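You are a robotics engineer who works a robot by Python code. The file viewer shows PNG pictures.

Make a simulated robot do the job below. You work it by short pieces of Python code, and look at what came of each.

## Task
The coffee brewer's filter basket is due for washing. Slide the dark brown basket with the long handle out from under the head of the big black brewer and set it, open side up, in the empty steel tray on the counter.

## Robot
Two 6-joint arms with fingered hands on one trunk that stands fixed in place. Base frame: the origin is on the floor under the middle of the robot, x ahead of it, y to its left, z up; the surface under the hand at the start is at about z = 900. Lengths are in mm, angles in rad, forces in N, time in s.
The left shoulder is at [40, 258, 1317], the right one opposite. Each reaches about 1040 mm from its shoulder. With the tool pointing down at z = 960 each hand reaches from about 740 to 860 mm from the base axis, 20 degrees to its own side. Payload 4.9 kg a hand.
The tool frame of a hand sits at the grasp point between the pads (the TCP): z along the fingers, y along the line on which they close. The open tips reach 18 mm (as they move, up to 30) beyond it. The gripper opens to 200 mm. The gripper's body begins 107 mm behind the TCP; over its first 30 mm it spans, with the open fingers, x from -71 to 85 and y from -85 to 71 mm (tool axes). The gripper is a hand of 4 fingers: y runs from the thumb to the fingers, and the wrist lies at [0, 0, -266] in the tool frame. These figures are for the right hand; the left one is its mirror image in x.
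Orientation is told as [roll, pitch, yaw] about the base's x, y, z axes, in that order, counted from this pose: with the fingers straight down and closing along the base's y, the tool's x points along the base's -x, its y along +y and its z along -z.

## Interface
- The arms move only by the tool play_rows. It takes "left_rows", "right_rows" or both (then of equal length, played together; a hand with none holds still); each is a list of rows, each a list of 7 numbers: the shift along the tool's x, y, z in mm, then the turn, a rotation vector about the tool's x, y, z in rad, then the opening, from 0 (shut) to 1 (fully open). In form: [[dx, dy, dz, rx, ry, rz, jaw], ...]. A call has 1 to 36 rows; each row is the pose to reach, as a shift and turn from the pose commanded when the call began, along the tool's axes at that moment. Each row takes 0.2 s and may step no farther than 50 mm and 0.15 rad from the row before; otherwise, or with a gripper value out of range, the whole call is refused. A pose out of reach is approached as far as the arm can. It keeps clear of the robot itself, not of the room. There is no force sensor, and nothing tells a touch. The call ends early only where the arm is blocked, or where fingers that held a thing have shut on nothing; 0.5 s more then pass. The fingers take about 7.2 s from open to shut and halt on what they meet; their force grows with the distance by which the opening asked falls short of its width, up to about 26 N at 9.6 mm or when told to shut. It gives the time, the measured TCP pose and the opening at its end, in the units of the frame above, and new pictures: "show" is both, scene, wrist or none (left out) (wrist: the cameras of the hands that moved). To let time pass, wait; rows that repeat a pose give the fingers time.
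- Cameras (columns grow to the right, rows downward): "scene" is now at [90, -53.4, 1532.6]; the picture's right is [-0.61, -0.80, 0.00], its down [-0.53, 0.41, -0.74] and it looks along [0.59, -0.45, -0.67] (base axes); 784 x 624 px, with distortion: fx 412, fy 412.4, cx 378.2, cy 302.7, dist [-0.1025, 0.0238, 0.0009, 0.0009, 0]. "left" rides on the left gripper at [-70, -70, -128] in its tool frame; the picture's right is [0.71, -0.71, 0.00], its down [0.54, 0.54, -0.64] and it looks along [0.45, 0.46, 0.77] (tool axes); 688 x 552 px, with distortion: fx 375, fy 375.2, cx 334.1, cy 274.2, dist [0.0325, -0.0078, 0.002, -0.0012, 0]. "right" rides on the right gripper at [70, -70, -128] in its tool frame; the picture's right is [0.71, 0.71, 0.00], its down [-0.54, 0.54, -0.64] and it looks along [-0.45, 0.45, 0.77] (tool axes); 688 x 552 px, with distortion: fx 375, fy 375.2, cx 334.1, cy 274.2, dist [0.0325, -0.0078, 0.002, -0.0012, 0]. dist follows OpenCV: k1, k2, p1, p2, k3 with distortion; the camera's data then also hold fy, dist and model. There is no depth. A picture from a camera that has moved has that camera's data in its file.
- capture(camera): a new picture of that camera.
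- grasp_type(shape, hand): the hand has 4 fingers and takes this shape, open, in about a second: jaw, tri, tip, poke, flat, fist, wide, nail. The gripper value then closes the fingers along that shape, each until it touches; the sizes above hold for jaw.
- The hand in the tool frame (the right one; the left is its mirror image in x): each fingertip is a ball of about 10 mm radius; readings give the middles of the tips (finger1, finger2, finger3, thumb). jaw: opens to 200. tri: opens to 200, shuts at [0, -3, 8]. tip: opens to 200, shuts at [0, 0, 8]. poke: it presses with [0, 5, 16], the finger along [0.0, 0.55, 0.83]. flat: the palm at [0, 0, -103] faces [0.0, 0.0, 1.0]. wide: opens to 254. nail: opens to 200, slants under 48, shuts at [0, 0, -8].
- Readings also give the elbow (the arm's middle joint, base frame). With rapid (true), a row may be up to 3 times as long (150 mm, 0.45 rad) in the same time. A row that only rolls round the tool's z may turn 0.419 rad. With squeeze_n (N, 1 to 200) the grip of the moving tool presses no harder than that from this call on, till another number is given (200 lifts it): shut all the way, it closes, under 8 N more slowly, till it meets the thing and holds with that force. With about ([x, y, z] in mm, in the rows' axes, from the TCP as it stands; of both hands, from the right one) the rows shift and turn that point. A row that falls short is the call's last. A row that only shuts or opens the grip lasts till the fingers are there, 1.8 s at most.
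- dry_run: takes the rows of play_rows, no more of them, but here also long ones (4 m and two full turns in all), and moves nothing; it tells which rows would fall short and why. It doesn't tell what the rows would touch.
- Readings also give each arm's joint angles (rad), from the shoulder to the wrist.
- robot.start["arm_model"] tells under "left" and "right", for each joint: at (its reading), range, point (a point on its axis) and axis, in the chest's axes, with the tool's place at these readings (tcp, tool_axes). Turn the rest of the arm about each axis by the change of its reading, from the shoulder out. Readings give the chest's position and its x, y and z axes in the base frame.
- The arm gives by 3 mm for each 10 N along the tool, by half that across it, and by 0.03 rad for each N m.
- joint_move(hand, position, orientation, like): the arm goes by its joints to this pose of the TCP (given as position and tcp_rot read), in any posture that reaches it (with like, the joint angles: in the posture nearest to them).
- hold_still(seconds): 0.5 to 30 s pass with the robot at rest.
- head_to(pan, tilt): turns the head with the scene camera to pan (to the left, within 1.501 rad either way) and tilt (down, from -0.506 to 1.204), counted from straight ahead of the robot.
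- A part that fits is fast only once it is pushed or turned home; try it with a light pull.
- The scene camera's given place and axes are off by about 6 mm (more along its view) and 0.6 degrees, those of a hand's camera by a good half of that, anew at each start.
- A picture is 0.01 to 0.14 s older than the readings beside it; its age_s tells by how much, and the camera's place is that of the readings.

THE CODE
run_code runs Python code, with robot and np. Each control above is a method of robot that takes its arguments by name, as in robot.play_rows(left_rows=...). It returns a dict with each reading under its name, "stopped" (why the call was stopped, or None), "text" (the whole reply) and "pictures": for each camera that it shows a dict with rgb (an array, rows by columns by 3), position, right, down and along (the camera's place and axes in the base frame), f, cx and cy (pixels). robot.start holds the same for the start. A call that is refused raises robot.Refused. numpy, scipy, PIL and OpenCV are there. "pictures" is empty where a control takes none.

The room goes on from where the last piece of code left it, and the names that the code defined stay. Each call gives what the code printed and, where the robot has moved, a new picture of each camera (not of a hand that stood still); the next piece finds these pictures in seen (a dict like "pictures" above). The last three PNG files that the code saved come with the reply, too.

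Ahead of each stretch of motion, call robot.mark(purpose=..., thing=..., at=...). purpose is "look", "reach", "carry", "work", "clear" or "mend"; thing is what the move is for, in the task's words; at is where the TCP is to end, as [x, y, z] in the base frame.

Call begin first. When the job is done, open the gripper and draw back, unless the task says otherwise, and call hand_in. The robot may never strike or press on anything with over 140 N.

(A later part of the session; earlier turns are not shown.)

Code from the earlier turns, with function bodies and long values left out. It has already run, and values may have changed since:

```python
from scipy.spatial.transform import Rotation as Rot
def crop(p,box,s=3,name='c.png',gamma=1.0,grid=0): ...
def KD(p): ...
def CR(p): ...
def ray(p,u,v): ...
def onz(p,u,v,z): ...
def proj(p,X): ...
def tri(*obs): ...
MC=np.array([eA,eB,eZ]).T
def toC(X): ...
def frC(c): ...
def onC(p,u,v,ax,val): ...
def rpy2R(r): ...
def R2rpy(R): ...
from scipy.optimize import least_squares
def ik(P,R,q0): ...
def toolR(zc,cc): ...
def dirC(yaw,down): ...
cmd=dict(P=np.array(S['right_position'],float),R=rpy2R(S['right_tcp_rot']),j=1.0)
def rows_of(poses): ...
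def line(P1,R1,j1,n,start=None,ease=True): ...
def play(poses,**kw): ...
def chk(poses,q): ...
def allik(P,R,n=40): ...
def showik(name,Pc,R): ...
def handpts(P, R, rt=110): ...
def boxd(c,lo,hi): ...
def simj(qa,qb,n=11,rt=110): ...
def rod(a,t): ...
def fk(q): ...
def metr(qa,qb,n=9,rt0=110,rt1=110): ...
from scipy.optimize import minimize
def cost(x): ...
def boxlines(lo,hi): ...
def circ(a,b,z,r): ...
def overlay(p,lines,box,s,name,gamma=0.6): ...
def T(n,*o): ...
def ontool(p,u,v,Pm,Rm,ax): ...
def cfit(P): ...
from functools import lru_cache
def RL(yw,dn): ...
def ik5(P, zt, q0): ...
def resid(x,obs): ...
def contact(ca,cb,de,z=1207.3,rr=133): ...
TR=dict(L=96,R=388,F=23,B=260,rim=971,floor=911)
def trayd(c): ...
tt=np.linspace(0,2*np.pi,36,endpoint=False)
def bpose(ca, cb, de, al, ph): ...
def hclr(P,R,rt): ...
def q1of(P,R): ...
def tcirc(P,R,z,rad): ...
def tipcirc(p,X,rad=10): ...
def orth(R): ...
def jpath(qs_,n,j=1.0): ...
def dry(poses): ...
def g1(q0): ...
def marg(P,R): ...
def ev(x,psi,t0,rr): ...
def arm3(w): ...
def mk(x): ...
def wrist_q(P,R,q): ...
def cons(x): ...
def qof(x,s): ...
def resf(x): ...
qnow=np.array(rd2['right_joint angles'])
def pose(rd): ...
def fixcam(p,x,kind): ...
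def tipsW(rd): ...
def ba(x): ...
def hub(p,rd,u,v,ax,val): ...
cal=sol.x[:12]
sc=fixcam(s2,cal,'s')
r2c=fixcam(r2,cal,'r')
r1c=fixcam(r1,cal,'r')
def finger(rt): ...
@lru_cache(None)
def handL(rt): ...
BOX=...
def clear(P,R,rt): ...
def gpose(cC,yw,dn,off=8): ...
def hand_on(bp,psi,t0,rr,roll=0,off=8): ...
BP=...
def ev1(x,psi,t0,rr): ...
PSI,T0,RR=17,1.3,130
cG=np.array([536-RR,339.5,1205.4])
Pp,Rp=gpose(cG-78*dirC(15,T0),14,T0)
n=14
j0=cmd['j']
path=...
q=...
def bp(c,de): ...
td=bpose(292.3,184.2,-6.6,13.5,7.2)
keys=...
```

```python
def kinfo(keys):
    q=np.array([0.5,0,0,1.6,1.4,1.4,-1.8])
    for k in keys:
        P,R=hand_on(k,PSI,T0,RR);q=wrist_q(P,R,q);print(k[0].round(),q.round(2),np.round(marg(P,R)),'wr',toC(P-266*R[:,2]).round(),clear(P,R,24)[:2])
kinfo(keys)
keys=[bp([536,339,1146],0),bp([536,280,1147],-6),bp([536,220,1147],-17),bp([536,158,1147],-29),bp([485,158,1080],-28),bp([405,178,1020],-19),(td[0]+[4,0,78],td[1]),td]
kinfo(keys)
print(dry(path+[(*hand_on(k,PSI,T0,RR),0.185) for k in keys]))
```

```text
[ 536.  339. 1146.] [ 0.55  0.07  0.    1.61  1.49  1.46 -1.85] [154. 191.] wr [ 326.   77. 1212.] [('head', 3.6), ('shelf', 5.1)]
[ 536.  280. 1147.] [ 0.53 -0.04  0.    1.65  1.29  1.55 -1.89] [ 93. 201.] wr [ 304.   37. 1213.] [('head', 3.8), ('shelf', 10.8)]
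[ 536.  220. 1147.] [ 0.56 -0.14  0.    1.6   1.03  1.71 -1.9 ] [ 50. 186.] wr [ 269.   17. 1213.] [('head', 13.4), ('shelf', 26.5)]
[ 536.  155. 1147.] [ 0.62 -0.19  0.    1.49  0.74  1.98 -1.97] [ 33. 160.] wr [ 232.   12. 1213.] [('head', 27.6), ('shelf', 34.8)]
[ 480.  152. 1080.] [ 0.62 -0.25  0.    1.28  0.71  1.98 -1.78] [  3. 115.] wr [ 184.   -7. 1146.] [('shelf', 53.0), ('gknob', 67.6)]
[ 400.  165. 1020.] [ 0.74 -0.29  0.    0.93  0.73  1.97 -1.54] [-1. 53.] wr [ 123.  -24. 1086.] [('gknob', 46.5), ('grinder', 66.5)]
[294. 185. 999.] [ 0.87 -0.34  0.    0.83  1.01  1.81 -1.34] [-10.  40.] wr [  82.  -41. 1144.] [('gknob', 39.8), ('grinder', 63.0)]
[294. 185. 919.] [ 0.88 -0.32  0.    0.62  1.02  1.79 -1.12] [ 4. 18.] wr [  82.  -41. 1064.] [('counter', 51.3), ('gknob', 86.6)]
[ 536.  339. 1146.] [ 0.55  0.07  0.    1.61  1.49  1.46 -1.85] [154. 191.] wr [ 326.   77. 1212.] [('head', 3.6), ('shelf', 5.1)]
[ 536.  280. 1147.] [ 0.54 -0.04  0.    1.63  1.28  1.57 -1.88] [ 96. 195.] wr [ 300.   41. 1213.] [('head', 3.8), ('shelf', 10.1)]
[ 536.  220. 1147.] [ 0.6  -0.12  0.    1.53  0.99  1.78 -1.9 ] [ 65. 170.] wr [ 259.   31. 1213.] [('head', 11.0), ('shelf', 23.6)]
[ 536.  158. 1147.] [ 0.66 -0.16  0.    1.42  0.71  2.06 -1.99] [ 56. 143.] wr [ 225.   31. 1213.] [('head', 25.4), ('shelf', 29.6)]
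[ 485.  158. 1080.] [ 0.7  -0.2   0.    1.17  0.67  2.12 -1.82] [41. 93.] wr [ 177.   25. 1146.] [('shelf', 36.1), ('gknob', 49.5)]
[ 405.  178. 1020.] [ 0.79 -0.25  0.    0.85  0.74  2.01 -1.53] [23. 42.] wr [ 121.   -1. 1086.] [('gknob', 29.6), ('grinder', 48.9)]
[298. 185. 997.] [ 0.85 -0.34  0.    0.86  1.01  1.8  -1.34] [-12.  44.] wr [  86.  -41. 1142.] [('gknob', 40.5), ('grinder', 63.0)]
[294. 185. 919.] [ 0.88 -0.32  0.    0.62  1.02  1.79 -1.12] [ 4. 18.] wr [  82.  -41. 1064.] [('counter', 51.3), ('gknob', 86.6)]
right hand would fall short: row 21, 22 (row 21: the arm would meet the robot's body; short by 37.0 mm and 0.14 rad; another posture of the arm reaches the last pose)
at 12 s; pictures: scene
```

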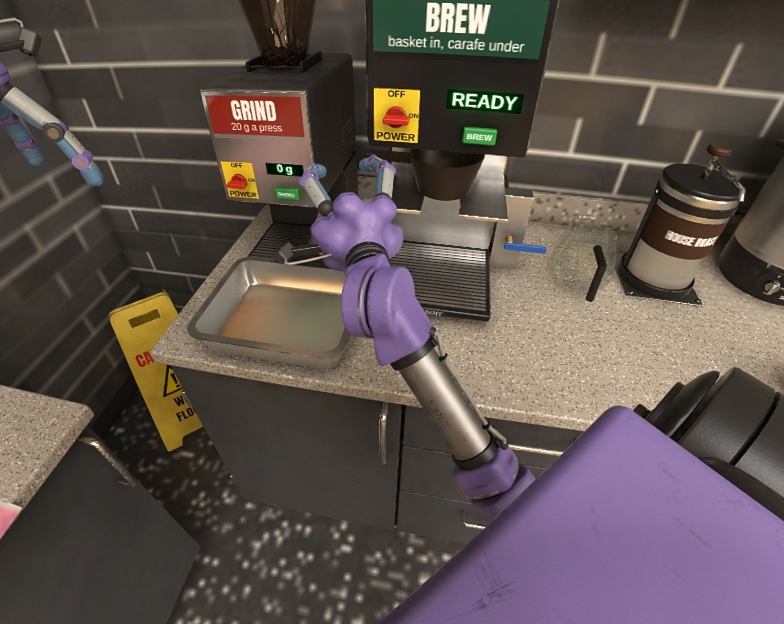

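```python
hv=bpose(297,192,-10,11,6);keys[-2]=(hv[0]+[0,0,78],hv[1]);kinfo(keys[-3:])
t=dry(path+[(*hand_on(k,PSI,T0,RR),0.185) for k in keys]);print(t)
if t.startswith('every'):
    rd3=play(path)
```

```text
[ 405.  178. 1020.] [ 0.79 -0.25  0.    0.85  0.74  2.01 -1.53] [23. 42.] wr [ 121.   -1. 1086.] [('gknob', 29.6), ('grinder', 48.9)]
[298. 192. 995.] [ 0.99 -0.31  0.    0.59  0.97  1.89 -1.27] [21. 15.] wr [  66.  -22. 1126.] [('gknob', 30.9), ('grinder', 50.2)]
[294. 185. 919.] [ 0.88 -0.32  0.    0.62  1.02  1.79 -1.12] [ 4. 18.] wr [  82.  -41. 1064.] [('counter', 51.3), ('gknob', 86.6)]
every row is in reach
stopped None | tcpC [ 384.4  255.6 1208.1] cmdC [ 383.9  256.4 1207.4] rot err [ 0.002  0.001 -0.004] w 37.6
tips [[28.1, 0.2, 7.6], [0.0, 29.7, 7.8], [-27.9, -0.5, 7.7], [-0.2, -28.6, 8.5]] q [0.445, -0.108, 0.0, 1.785, 1.395, 1.405, -1.915]
at 15 s; pictures: scene, right
```

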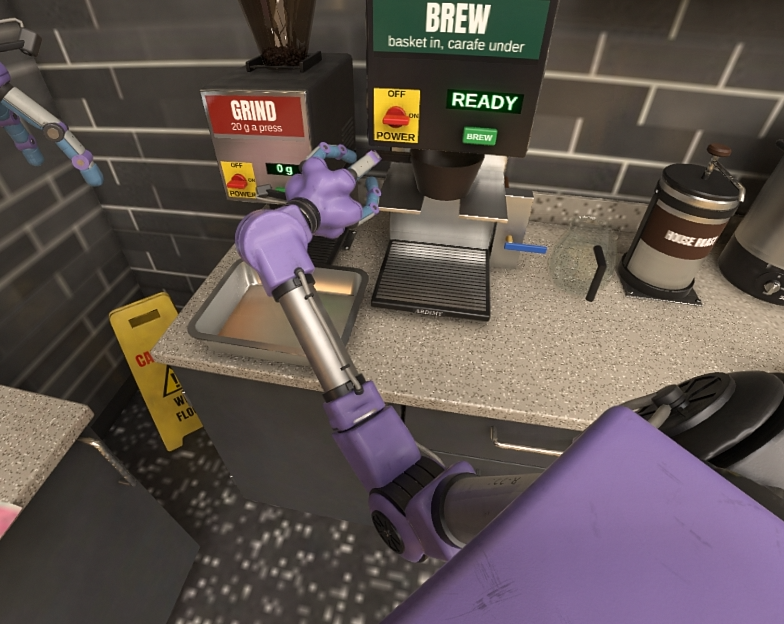

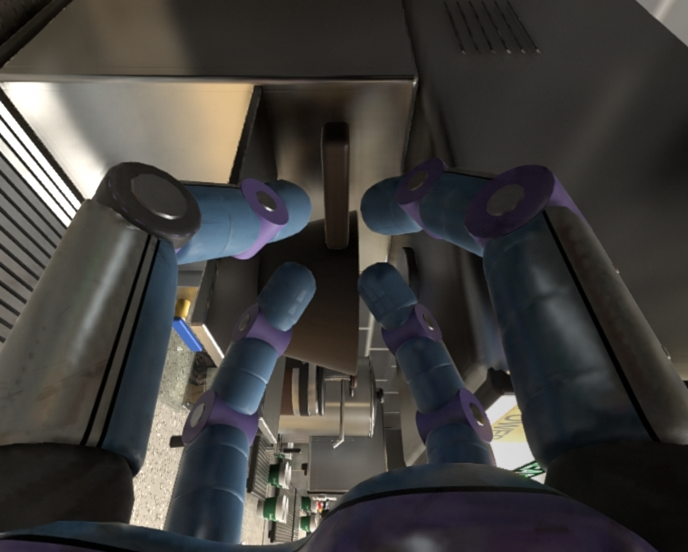

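```python
s3=seen['scene'];r3=seen['right'];qnow=np.array(rd3['right_joint angles']);r3c=fixcam(r3,cal,'r')
crop(r3,(290,105,390,265),7,'a.png',0.5,10)
P,R=pose(rd3);F=finger(28.5)
J=[tipcirc(r3c,P+R@np.array([u[0]*f[0],u[1]*f[0],f[1]]),rad) for u in ([1,0],[0,1],[-1,0],[0,-1]) for f,rad in zip(F[1:],(11,10.5,10))]
overlay(r3c,[(boxlines([378,331,1198.5],[464,347.5,1212.2])+[circ(536,339,1222,69.3),circ(536,339,1146,50)],'lime'),(boxlines([412,241,1139],[663,455,1145.8])+boxlines([409,211,1267.5],[665,455,1300]),'yellow'),(J,'red')],(80,60,600,480),2,'b.png',0.6)
crop(s3,(280,135,420,240),8,'c.png',0.7,10)
```

```text
at 15 s; pictures: a.png, b.png, c.png
```

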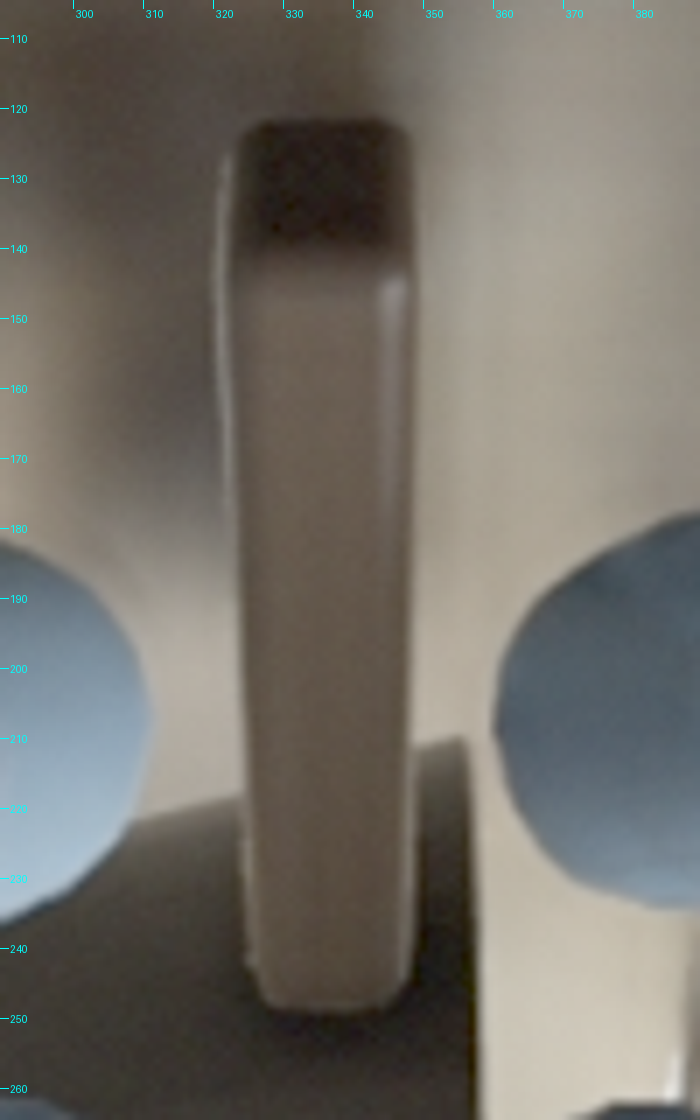

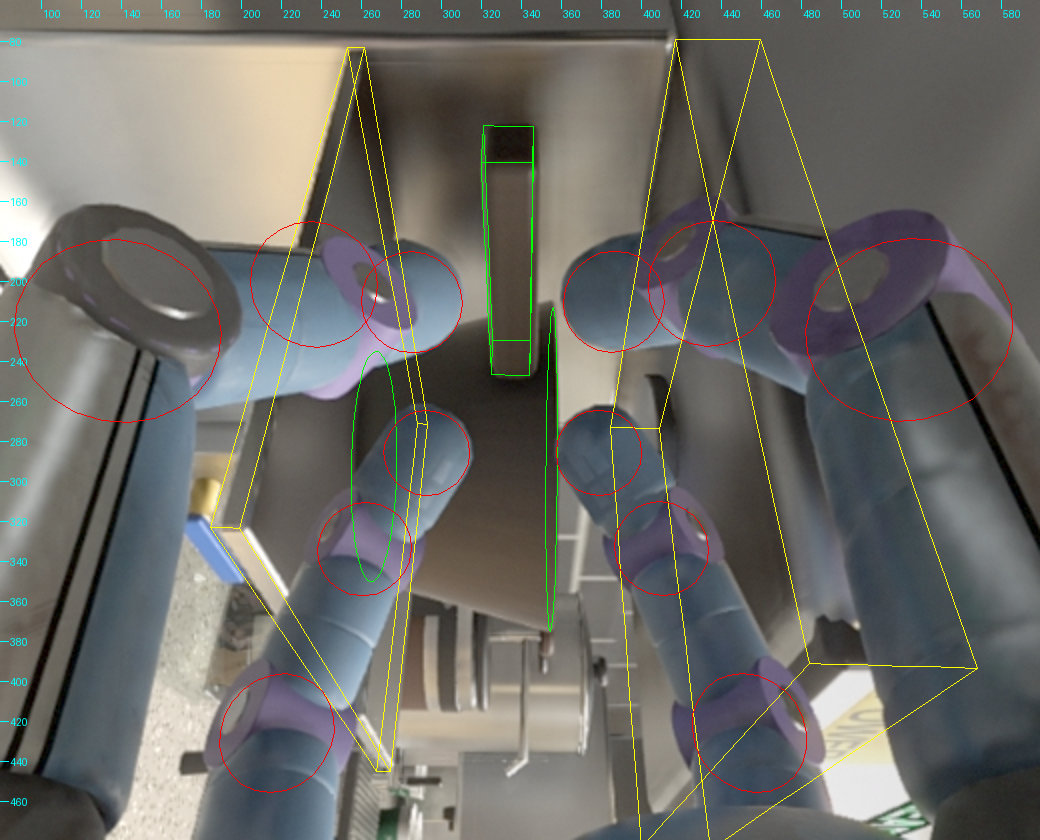

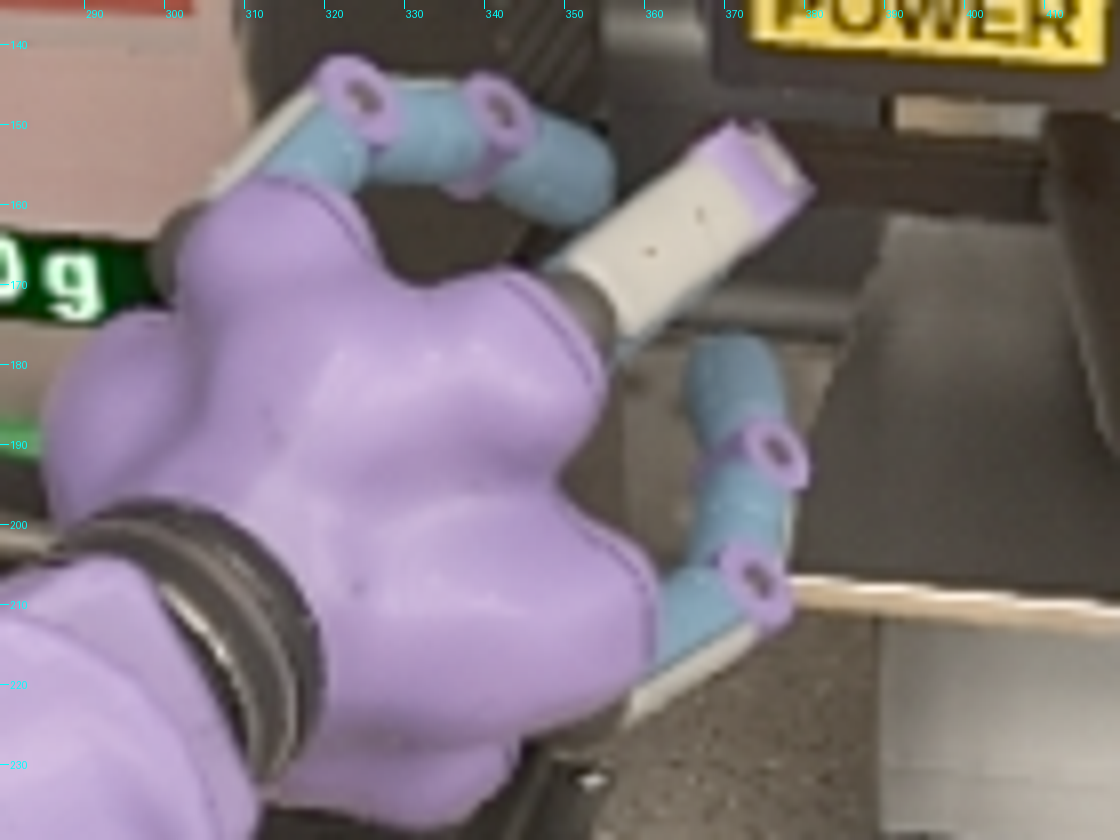

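```python
cG=np.array([536-RR,339.3,1205.5]);PG,RG=gpose(cG,PSI,T0)
path=line(PG,RG,0.185,9)
rd4=play(path)
```

```text
stopped None | tcpC [ 404.6  331.6 1205.3] cmdC [ 403.7  331.7 1205.7] rot err [-0.003 -0.004  0.003] w 37.4
tips [[28.1, 0.2, 7.6], [0.0, 29.7, 7.8], [-27.9, -0.5, 7.7], [-0.2, -28.6, 8.5]] q [0.55, 0.077, 0.0, 1.613, 1.497, 1.463, -1.854]
at 17 s; pictures: scene, right
```

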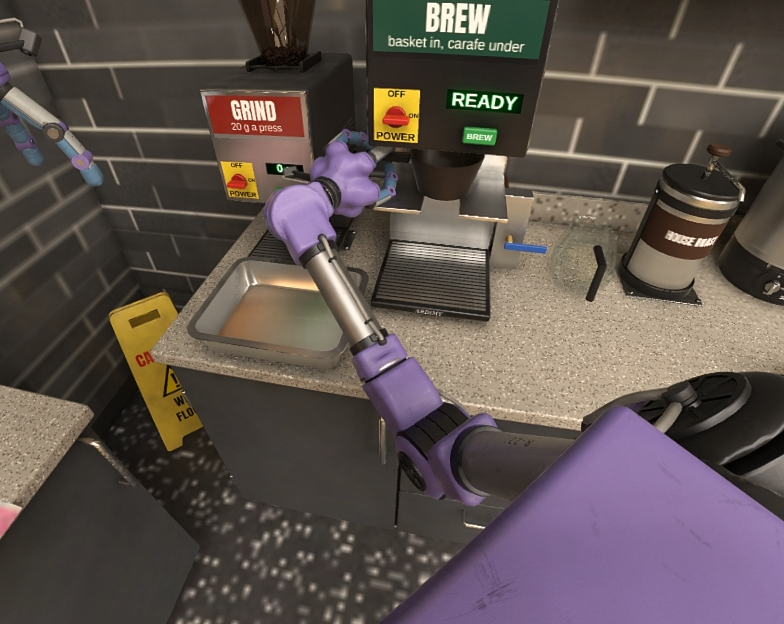

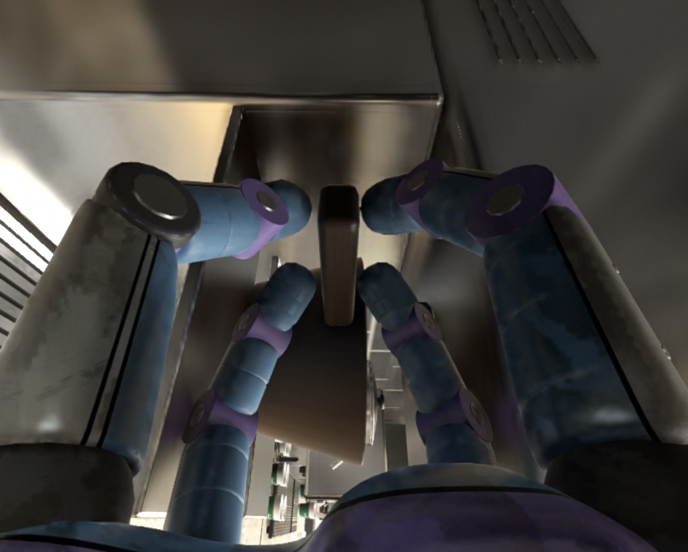

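```python
s4=seen['scene'];r4=seen['right'];r4c=fixcam(r4,cal,'r')
overlay(r4c,[(boxlines([378,331,1198.5],[464,347.5,1212.2])+[circ(536,339,1222,69.3),circ(536,339,1146,50)],'lime')],(250,160,430,345),6,'a.png',0.45)
T('tip front',(r1c,323.5,424.5),(r2c,316.2,211),(r3c,335.5,142),(r4c,338.5,222))
T('tip back',(r3c,335.5,121.5),(r4c,338.5,185),(r2c,316.2,207.5))
T('root front',(r2c,318,308.5),(r3c,336.5,248.7),(r4c,339,325))
```

```text
tip front [ 377.6  330.  1205.6] [0.4 0.3 1.1 0.8]
tip back [ 377.1  348.2 1205.5] [0.9 1.1 0.3]
root front [ 464.8  331.  1205.7] [0.4 1.1 0.8]
at 17 s; pictures: a.png
```

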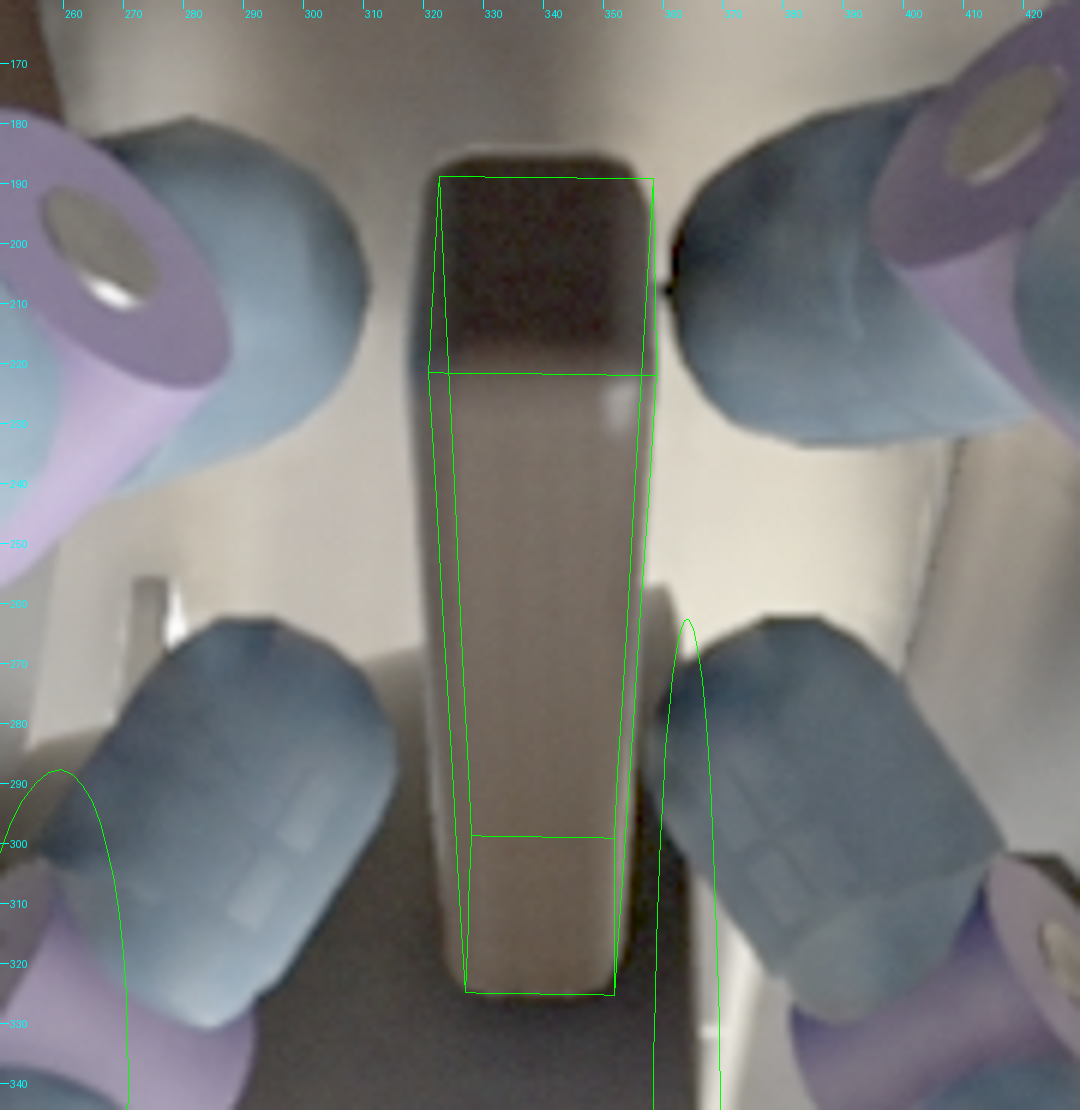

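```python
rd5=play([(PG,RG,0.105)])
r5=robot.capture(camera='right')['pictures']['right'];r5c=fixcam(r5,cal,'r')
overlay(r5c,[(boxlines([377.5,330.3,1198.1],[464,348.3,1213.1])+[circ(536,339,1222,69.3),circ(536,339,1146,50)],'lime')],(200,150,480,480),3,'a.png',0.45)
```

```text
stopped None | tcpC [ 404.7  331.4 1205.7] cmdC [ 403.7  331.7 1205.7] rot err [-0.003 -0.005  0.003] w 28.8
tips [[17.1, 5.0, 6.0], [3.8, 16.8, 5.1], [-14.8, -3.6, 4.1], [0.3, -19.2, 4.8]] q [0.55, 0.077, 0.0, 1.614, 1.499, 1.461, -1.857]
at 19 s; pictures: scene, right, a.png
```

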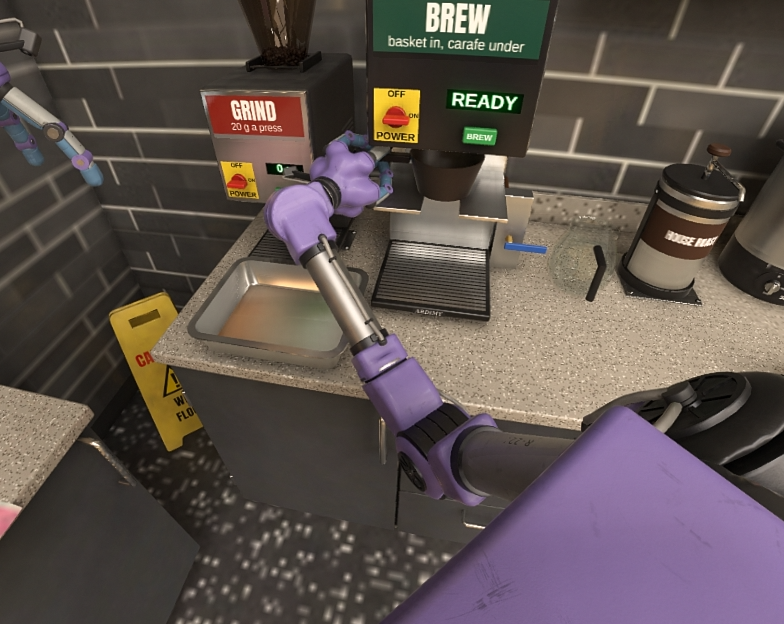

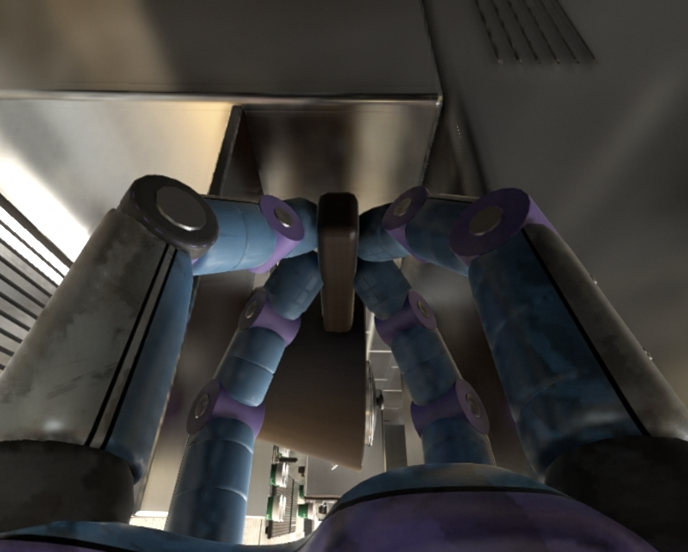

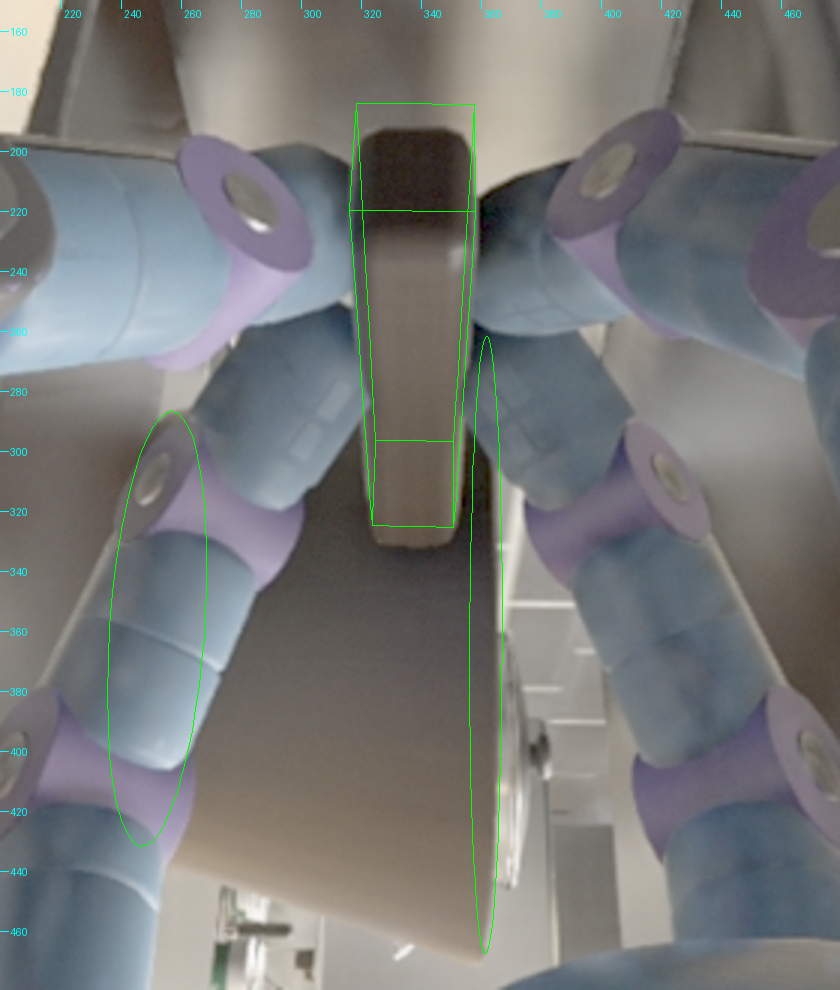

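```python
from scipy.interpolate import PchipInterpolator, CubicSpline
HB=(toC(PG)-np.array([536,335,1146.]),MC.T@RG)   # hand in the basket's frame
def hand_of(b): return frC(b[0]+b[1]@HB[0]),MC@b[1]@HB[1]
robot.mark(purpose='work',thing='filter basket, slid out from under the brewer head',at=[float(x) for x in hand_of(bp([536,158,1148],-29))[0]])
deb=PchipInterpolator([158,220,280,335],[-29,-17,-6,0])
def bpt(c,de,al=0,ph=0): return np.array(c,float),Rot.from_euler('z',de,degrees=True).as_matrix()@Rot.from_rotvec(np.radians([-ph,al,0])).as_matrix()
n=10;path=[]
for i in range(1,n+1):
    s=(1-np.cos(np.pi*i/n))/2;b=335-70*s;u=min(1,2*s)
    path.append((*hand_of(bpt([536,b,1146+4.2*u],float(deb(b)),-1.0*u)),0.105))
print([clear(P,R,22)[0] for P,R,j in path]);print(dry(path))
rd6=play(path)
r6=robot.capture(camera='right')['pictures']['right'];crop(r6,(200,150,480,480),3,'a.png',0.45,20)
```

```text
[('head', 3.8), ('head', 4.6), ('head', 5.1), ('head', 4.5), ('head', 3.7), ('head', 3.7), ('head', 3.7), ('head', 3.7), ('head', 3.7), ('head', 3.7)]
every row is in reach
stopped None | tcpC [ 404.4  280.1 1209.5] cmdC [ 403.6  281.  1207.6] rot err [-0.005  0.001  0.003] w 28.6
tips [[17.1, 5.0, 6.0], [2.9, 17.5, 4.9], [-15.3, -4.0, 4.0], [0.3, -19.2, 4.8]] q [0.559, -0.058, 0.0, 1.609, 1.22, 1.604, -1.899]
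at 21 s; pictures: scene, right, a.png
```

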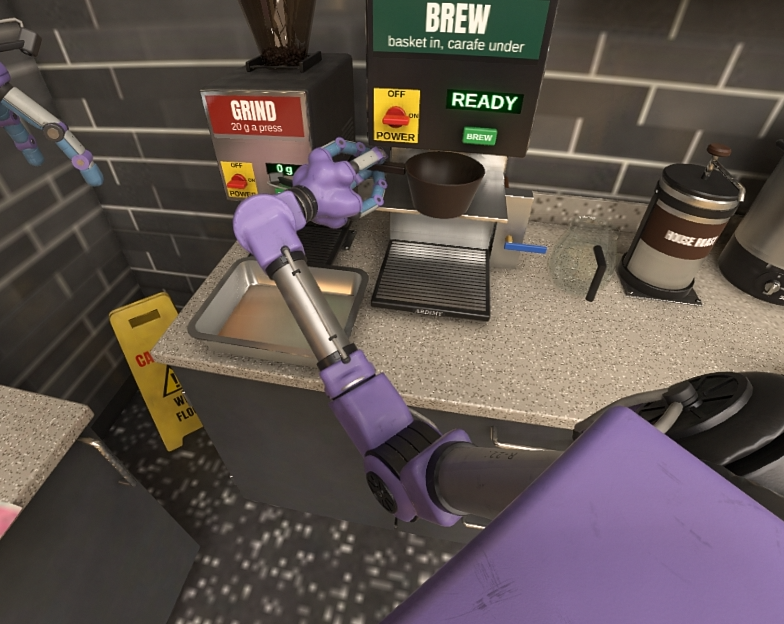

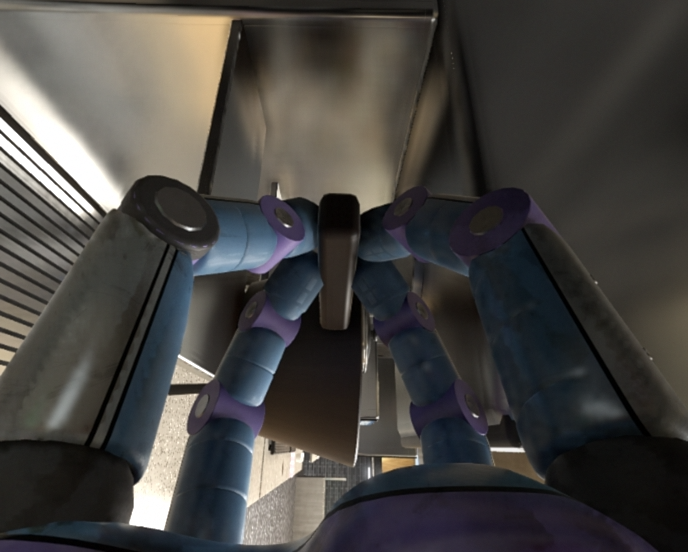

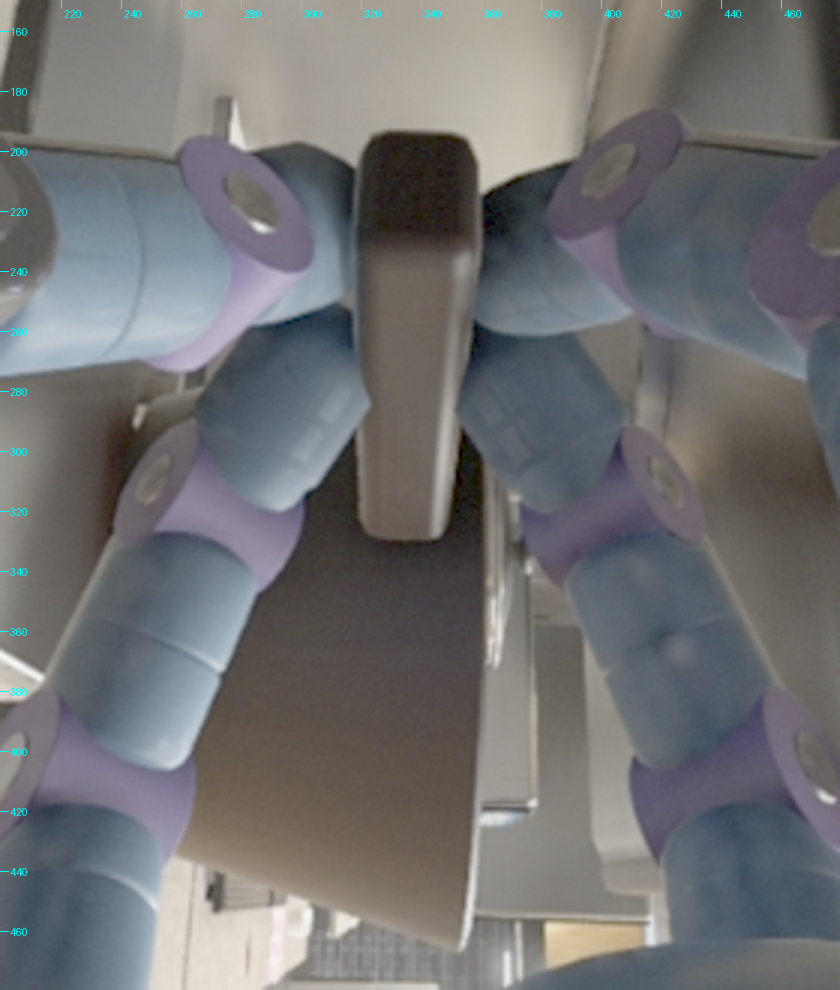

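```python
b=bpt([536,257,1146+1.0+130*np.sin(np.radians(5.5))],float(deb(257)),-5.5)
P,R=hand_of(b);P=P+MC@np.array([5.5,0,0]);print(toC(P),clear(P,R,20))
path=line(P,R,0.088,4);path=[(p,r_,0.088) for p,r_,j in path]
rd7=play(path)
r7=robot.capture(camera='right')['pictures']['right'];crop(r7,(200,150,480,480),3,'a.png',0.45,20)
s7=robot.capture(camera='scene')['pictures']['scene'];crop(s7,(340,130,520,235),7,'b.png',0.55,10)
```

```text
[ 405.479  277.044 1206.183] [('head', 4.3), ('shelf', 17.8), ('gknob', 41.8)]
stopped None | tcpC [ 405.3  276.2 1206. ] cmdC [ 405.5  277.  1206.2] rot err [ 0.003  0.004 -0.001] w 29.7
tips [[15.8, 4.9, 4.5], [1.9, 17.7, 5.2], [-15.3, -4.0, 4.0], [0.3, -19.2, 4.8]] q [0.555, -0.066, 0.0, 1.583, 1.159, 1.613, -1.937]
at 22 s; pictures: scene, right, a.png, b.png
```

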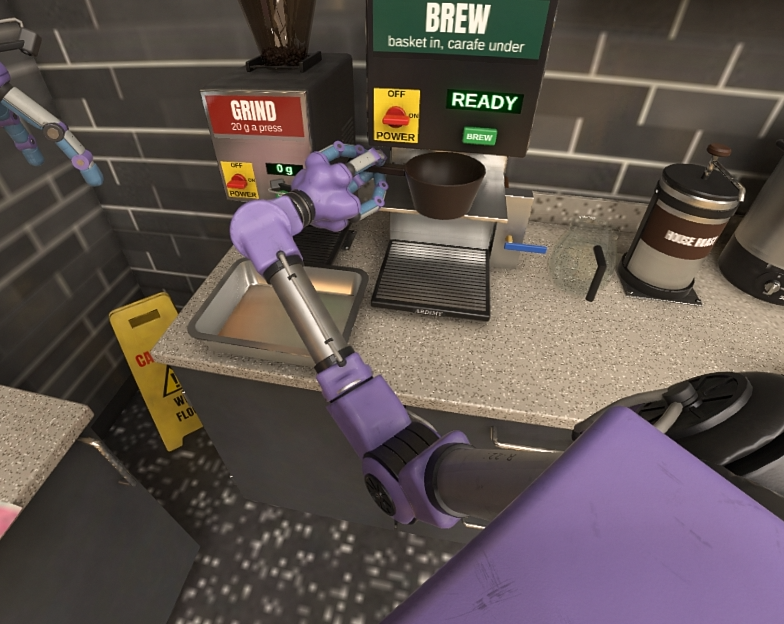

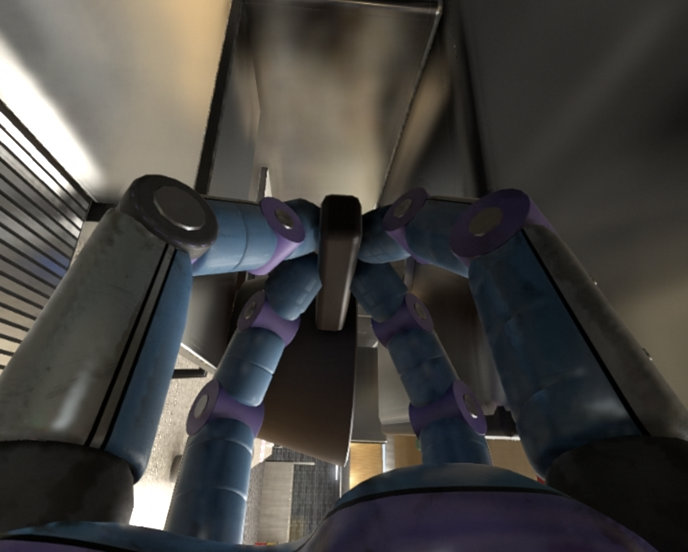

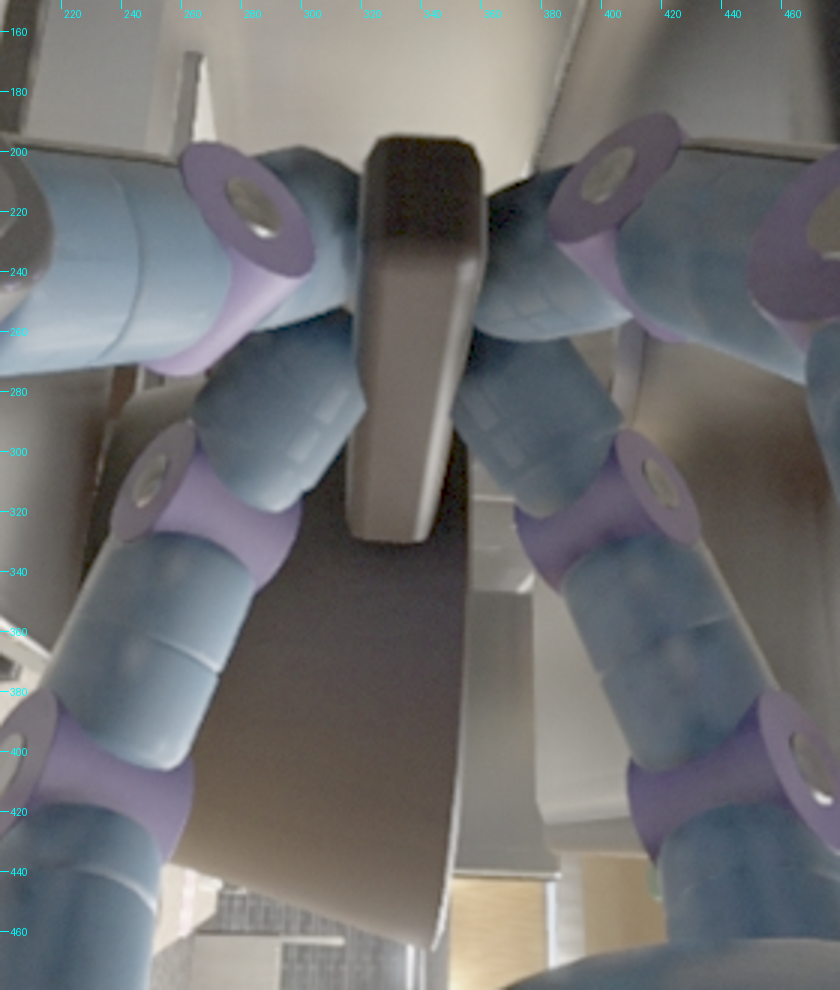

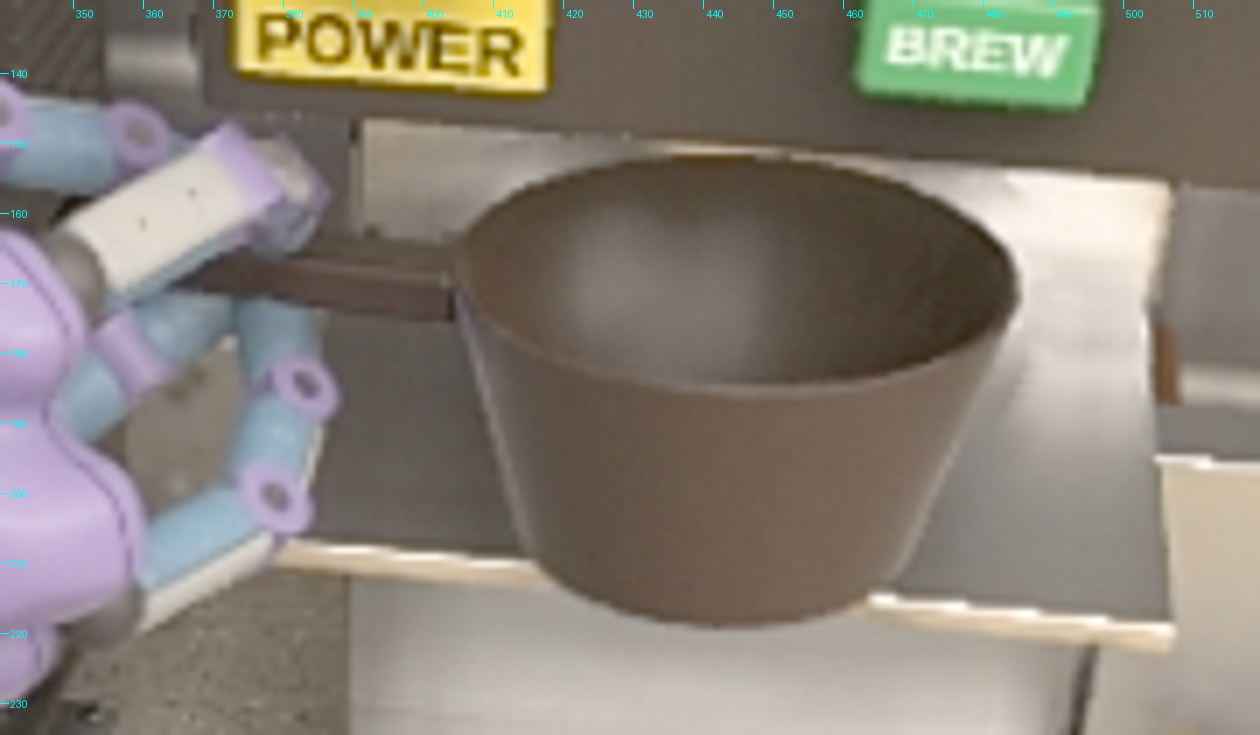

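```python
tc=np.linspace(0,2*np.pi,361)
RIMc=np.c_[69.3*np.cos(tc),69.3*np.sin(tc),75.5+0*tc];BOTc=np.c_[50*np.cos(tc),50*np.sin(tc),0*tc]
def pdist(uv,poly):
    a=poly[:-1];d=poly[1:]-a;t=np.clip(((uv-a)*d).sum(1)/(d*d).sum(1),0,1);e=uv-a-t[:,None]*d;k=np.argmin((e*e).sum(1))
    return np.sign(d[k,0]*e[k,1]-d[k,1]*e[k,0])*np.linalg.norm(e[k])
def fitb(x0,w,wobs,sobs=None):
    def f(x):
        o,Rb=bpt(x[:3],*x[3:]);W=lambda X:frC(o+np.atleast_2d(X)@Rb.T);out=[]
        out+=list((proj(w,W([[-158.5,9,59.8],[-158.5,-9,59.8],[-71.5,-9,59.8]]))-np.array(wobs[:3])).ravel()/[1,1,1,2,0.7,1])
        uv=proj(w,W(RIMc));out+=list((uv[np.argmax(uv[:,1])]-wobs[3])/[0.7,2])
        for p in wobs[4:]:out.append(pdist(np.array(p),uv[150:300]))
        if sobs:
            for C_,ps in zip((RIMc,BOTc),sobs):
                uv=proj(sc,W(C_));out+=[pdist(np.array(p),uv)/0.7 for p in ps]
        return np.array(out)
    s=least_squares(f,x0,diff_step=None,x_scale=1.0);o,Rb=bpt(s.x[:3],*s.x[3:])
    print('pose',s.x.round(1),'lowest z',(o+BOTc@Rb.T)[:,2].min().round(1),'rms',np.sqrt((s.fun**2).mean()).round(2));return s.x
x5=fitb([536,335,1146,0,0,0],r5c,[(338.5,192.5),(338.5,227),(338,332),(362,471),(365,345),(364.5,400)])
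x6=fitb([536,265,1146,-8,0,0],fixcam(r6,cal,'r'),[(338.7,193.7),(339,229),(333.7,329.7),(354,466),(360,340),(359,400)])
x7=fitb([536,257,1146,-9,0,0],fixcam(r7,cal,'r'),[(341,195),(341,232),(329.5,330.3),(344,466.5),(355.3,340),(352,400)],
 ([(404.5,167),(412,157.5),(428,152.5),(445,151.3),(462,153.8),(478,161),(485.3,171),(478,180.5),(462,185.5),(445,186.3),(428,183.5),(412,177)],[(418,211.5),(430,217.3),(443,219.2),(455,217.8),(464,214)]))
```

```text
pose [ 542.2  335.6 1145.8   -1.7    0.1    0.9] lowest z 1145.0 rms 0.74
pose [ 541.9  267.  1146.2   -8.8    1.1    1.1] lowest z 1144.9 rms 0.63
pose [ 539.8  262.4 1148.8   -9.2   -1.3   -1.3] lowest z 1147.2 rms 0.87
at 22 s; pictures: none, as the robot has not moved
```

```python
def hb_from(x,rd):
    o,Rb=bpt(x[:3],*x[3:]);P,R=pose(rd);return (Rb.T@(toC(P)-o),Rb.T@MC.T@R)
# remove the fit's bias seen with the basket at rest (a: +5 mm)
HB=hb_from(np.array([537,262,1149,-8.5,-1.3,-1.0]),rd7)
x0=np.array([537,262,1149,-8.5,-1.3,-1.0]);x1=np.array([537,226,1152.5,-16,-2.2,-0.5])
P,R=hand_of(bpt(x1[:3],*x1[3:]));path=line(P,R,0.088,6)
print([clear(P,R,20)[0] for P,R,j in path],dry(path))
rd8=play(path)
r8=robot.capture(camera='right')['pictures']['right'];crop(r8,(200,150,480,480),3,'a.png',0.45,20)
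s8=robot.capture(camera='scene')['pictures']['scene'];crop(s8,(340,140,520,245),7,'b.png',0.55,10)
```

```text
[('head', 4.2), ('head', 3.9), ('head', 3.5), ('head', 4.4), ('head', 6.0), ('head', 6.3)] every row is in reach
stopped None | tcpC [ 409.1  257.5 1208.3] cmdC [ 407.6  258.  1207.5] rot err [-0.003  0.003  0.003] w 29.9
tips [[15.8, 4.9, 4.5], [1.2, 18.4, 4.6], [-15.7, -5.3, 3.3], [-0.4, -18.3, 4.3]] q [0.606, -0.106, 0.0, 1.506, 0.984, 1.768, -1.983]
at 24 s; pictures: scene, right, a.png, b.png
```

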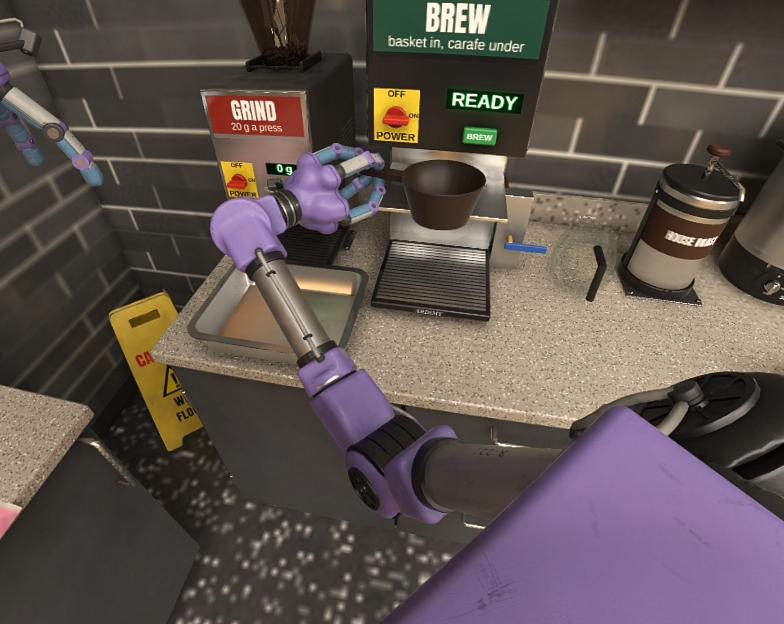

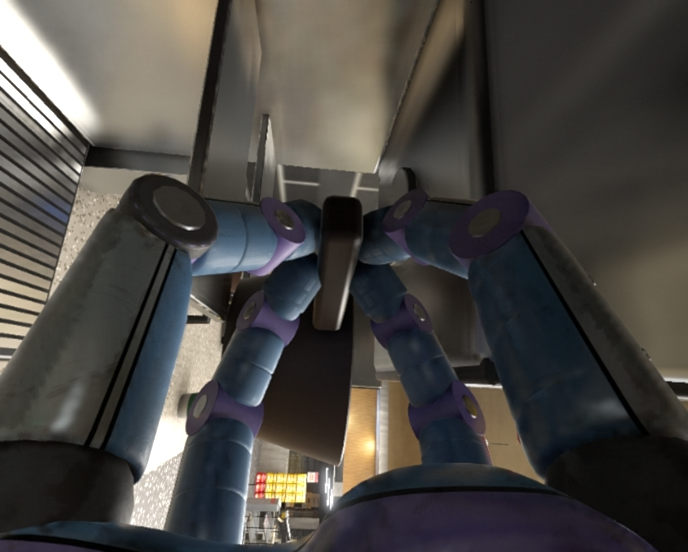

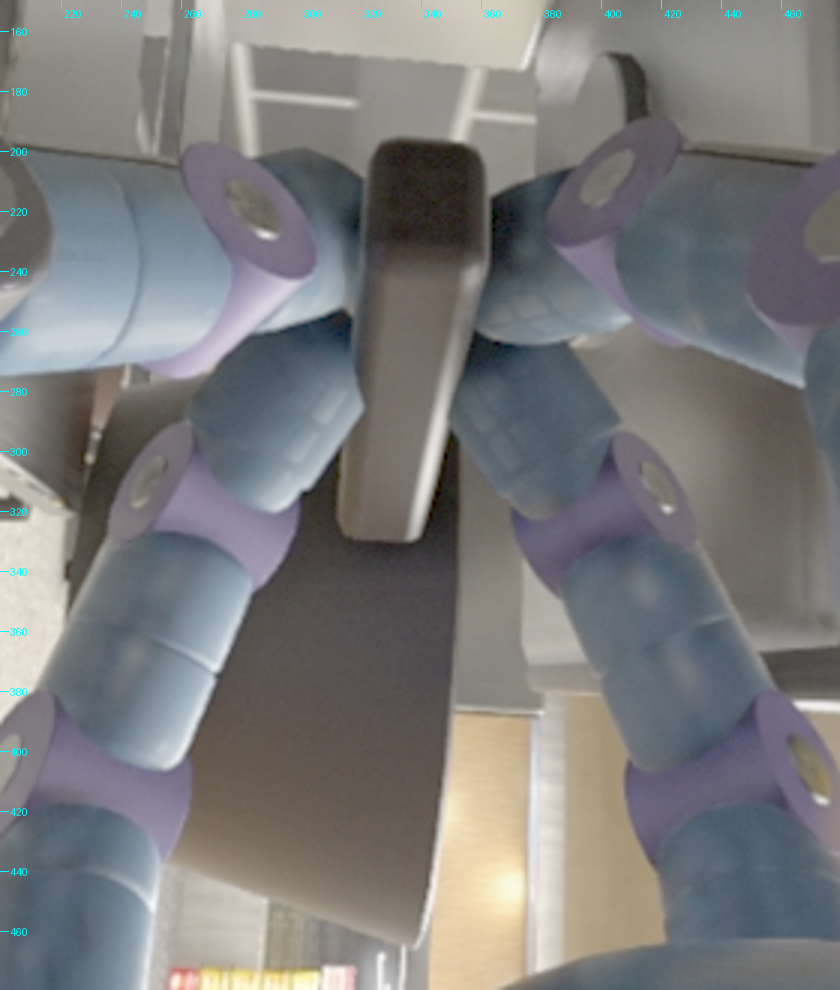

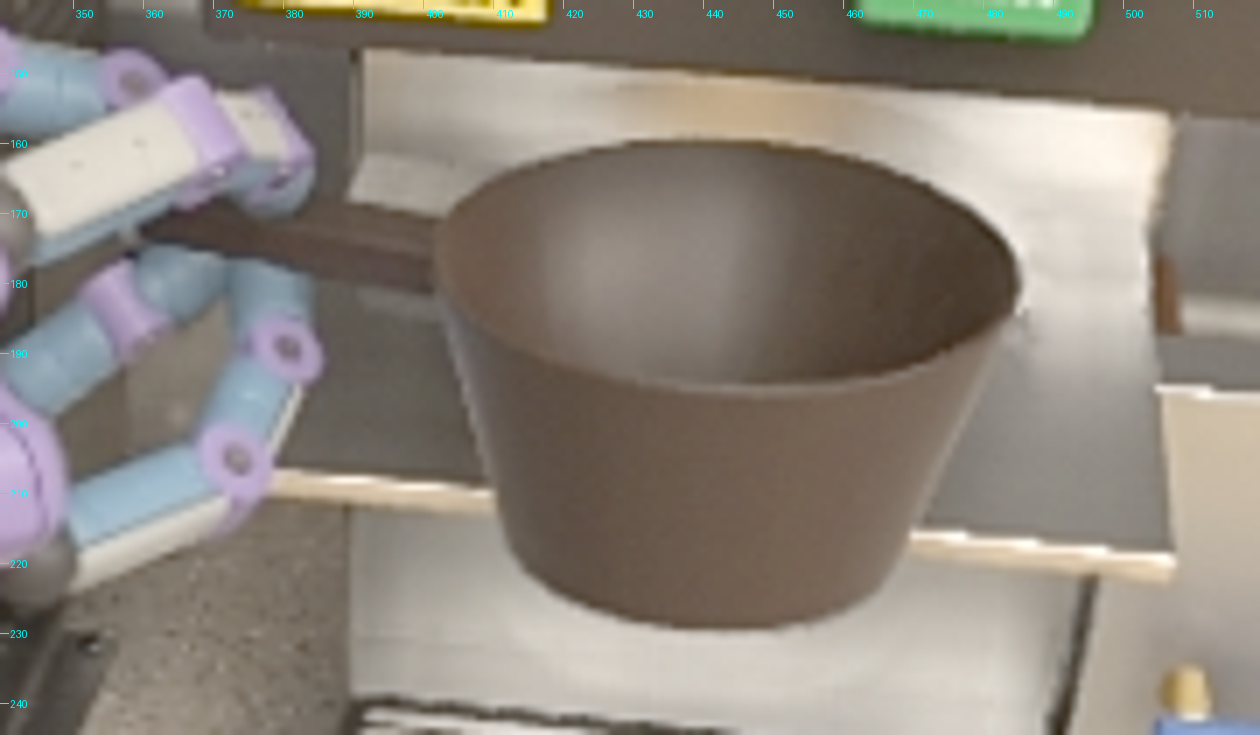

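```python
x8=fitb([537,226,1150,-16,0,0],fixcam(r8,cal,'r'),[(342.3,196.3),(342,233.5),(326.7,330.3),(337.5,465.5),(352,340),(347.5,400)],
 ([(401.5,175),(410,165.5),(425,160.5),(442,159),(460,161.3),(477,169.3),(485.3,180.5),(478,190),(462,195),(445,196),(425,192.5),(410,186)],[(416,221.5),(428,227.3),(442,229.5),(455,228),(464,224)]))
for nm,w,x in (('a.png',r8,x8),('b.png',r7,x7)):
    o,Rb=bpt(x[:3],*x[3:])
    overlay(fixcam(w,cal,'r'),[([o+BOTc[::6]@Rb.T,o+RIMc[::6]@Rb.T],'lime'),(boxlines([412,241,1139],[502,455,1145.8])+boxlines([572,243.5,1139],[663,455,1145.8]),'yellow')],(170,240,370,480),5,nm,0.4)
r8b=seen['right'];crop(r8b,(200,150,480,480),3,'c.png',0.45,20)
print([d['clock'] for d in (rd5,rd6,rd7,rd8)], robot.capture(camera='right')['text'][:300])
```

```text
pose [ 539.6  226.1 1148.6  -15.9   -0.7   -0.9] lowest z 1147.6 rms 0.81
[18.6, 21.1, 22.4, 24.1] taken
at 24 s; pictures: a.png, b.png, c.png
```

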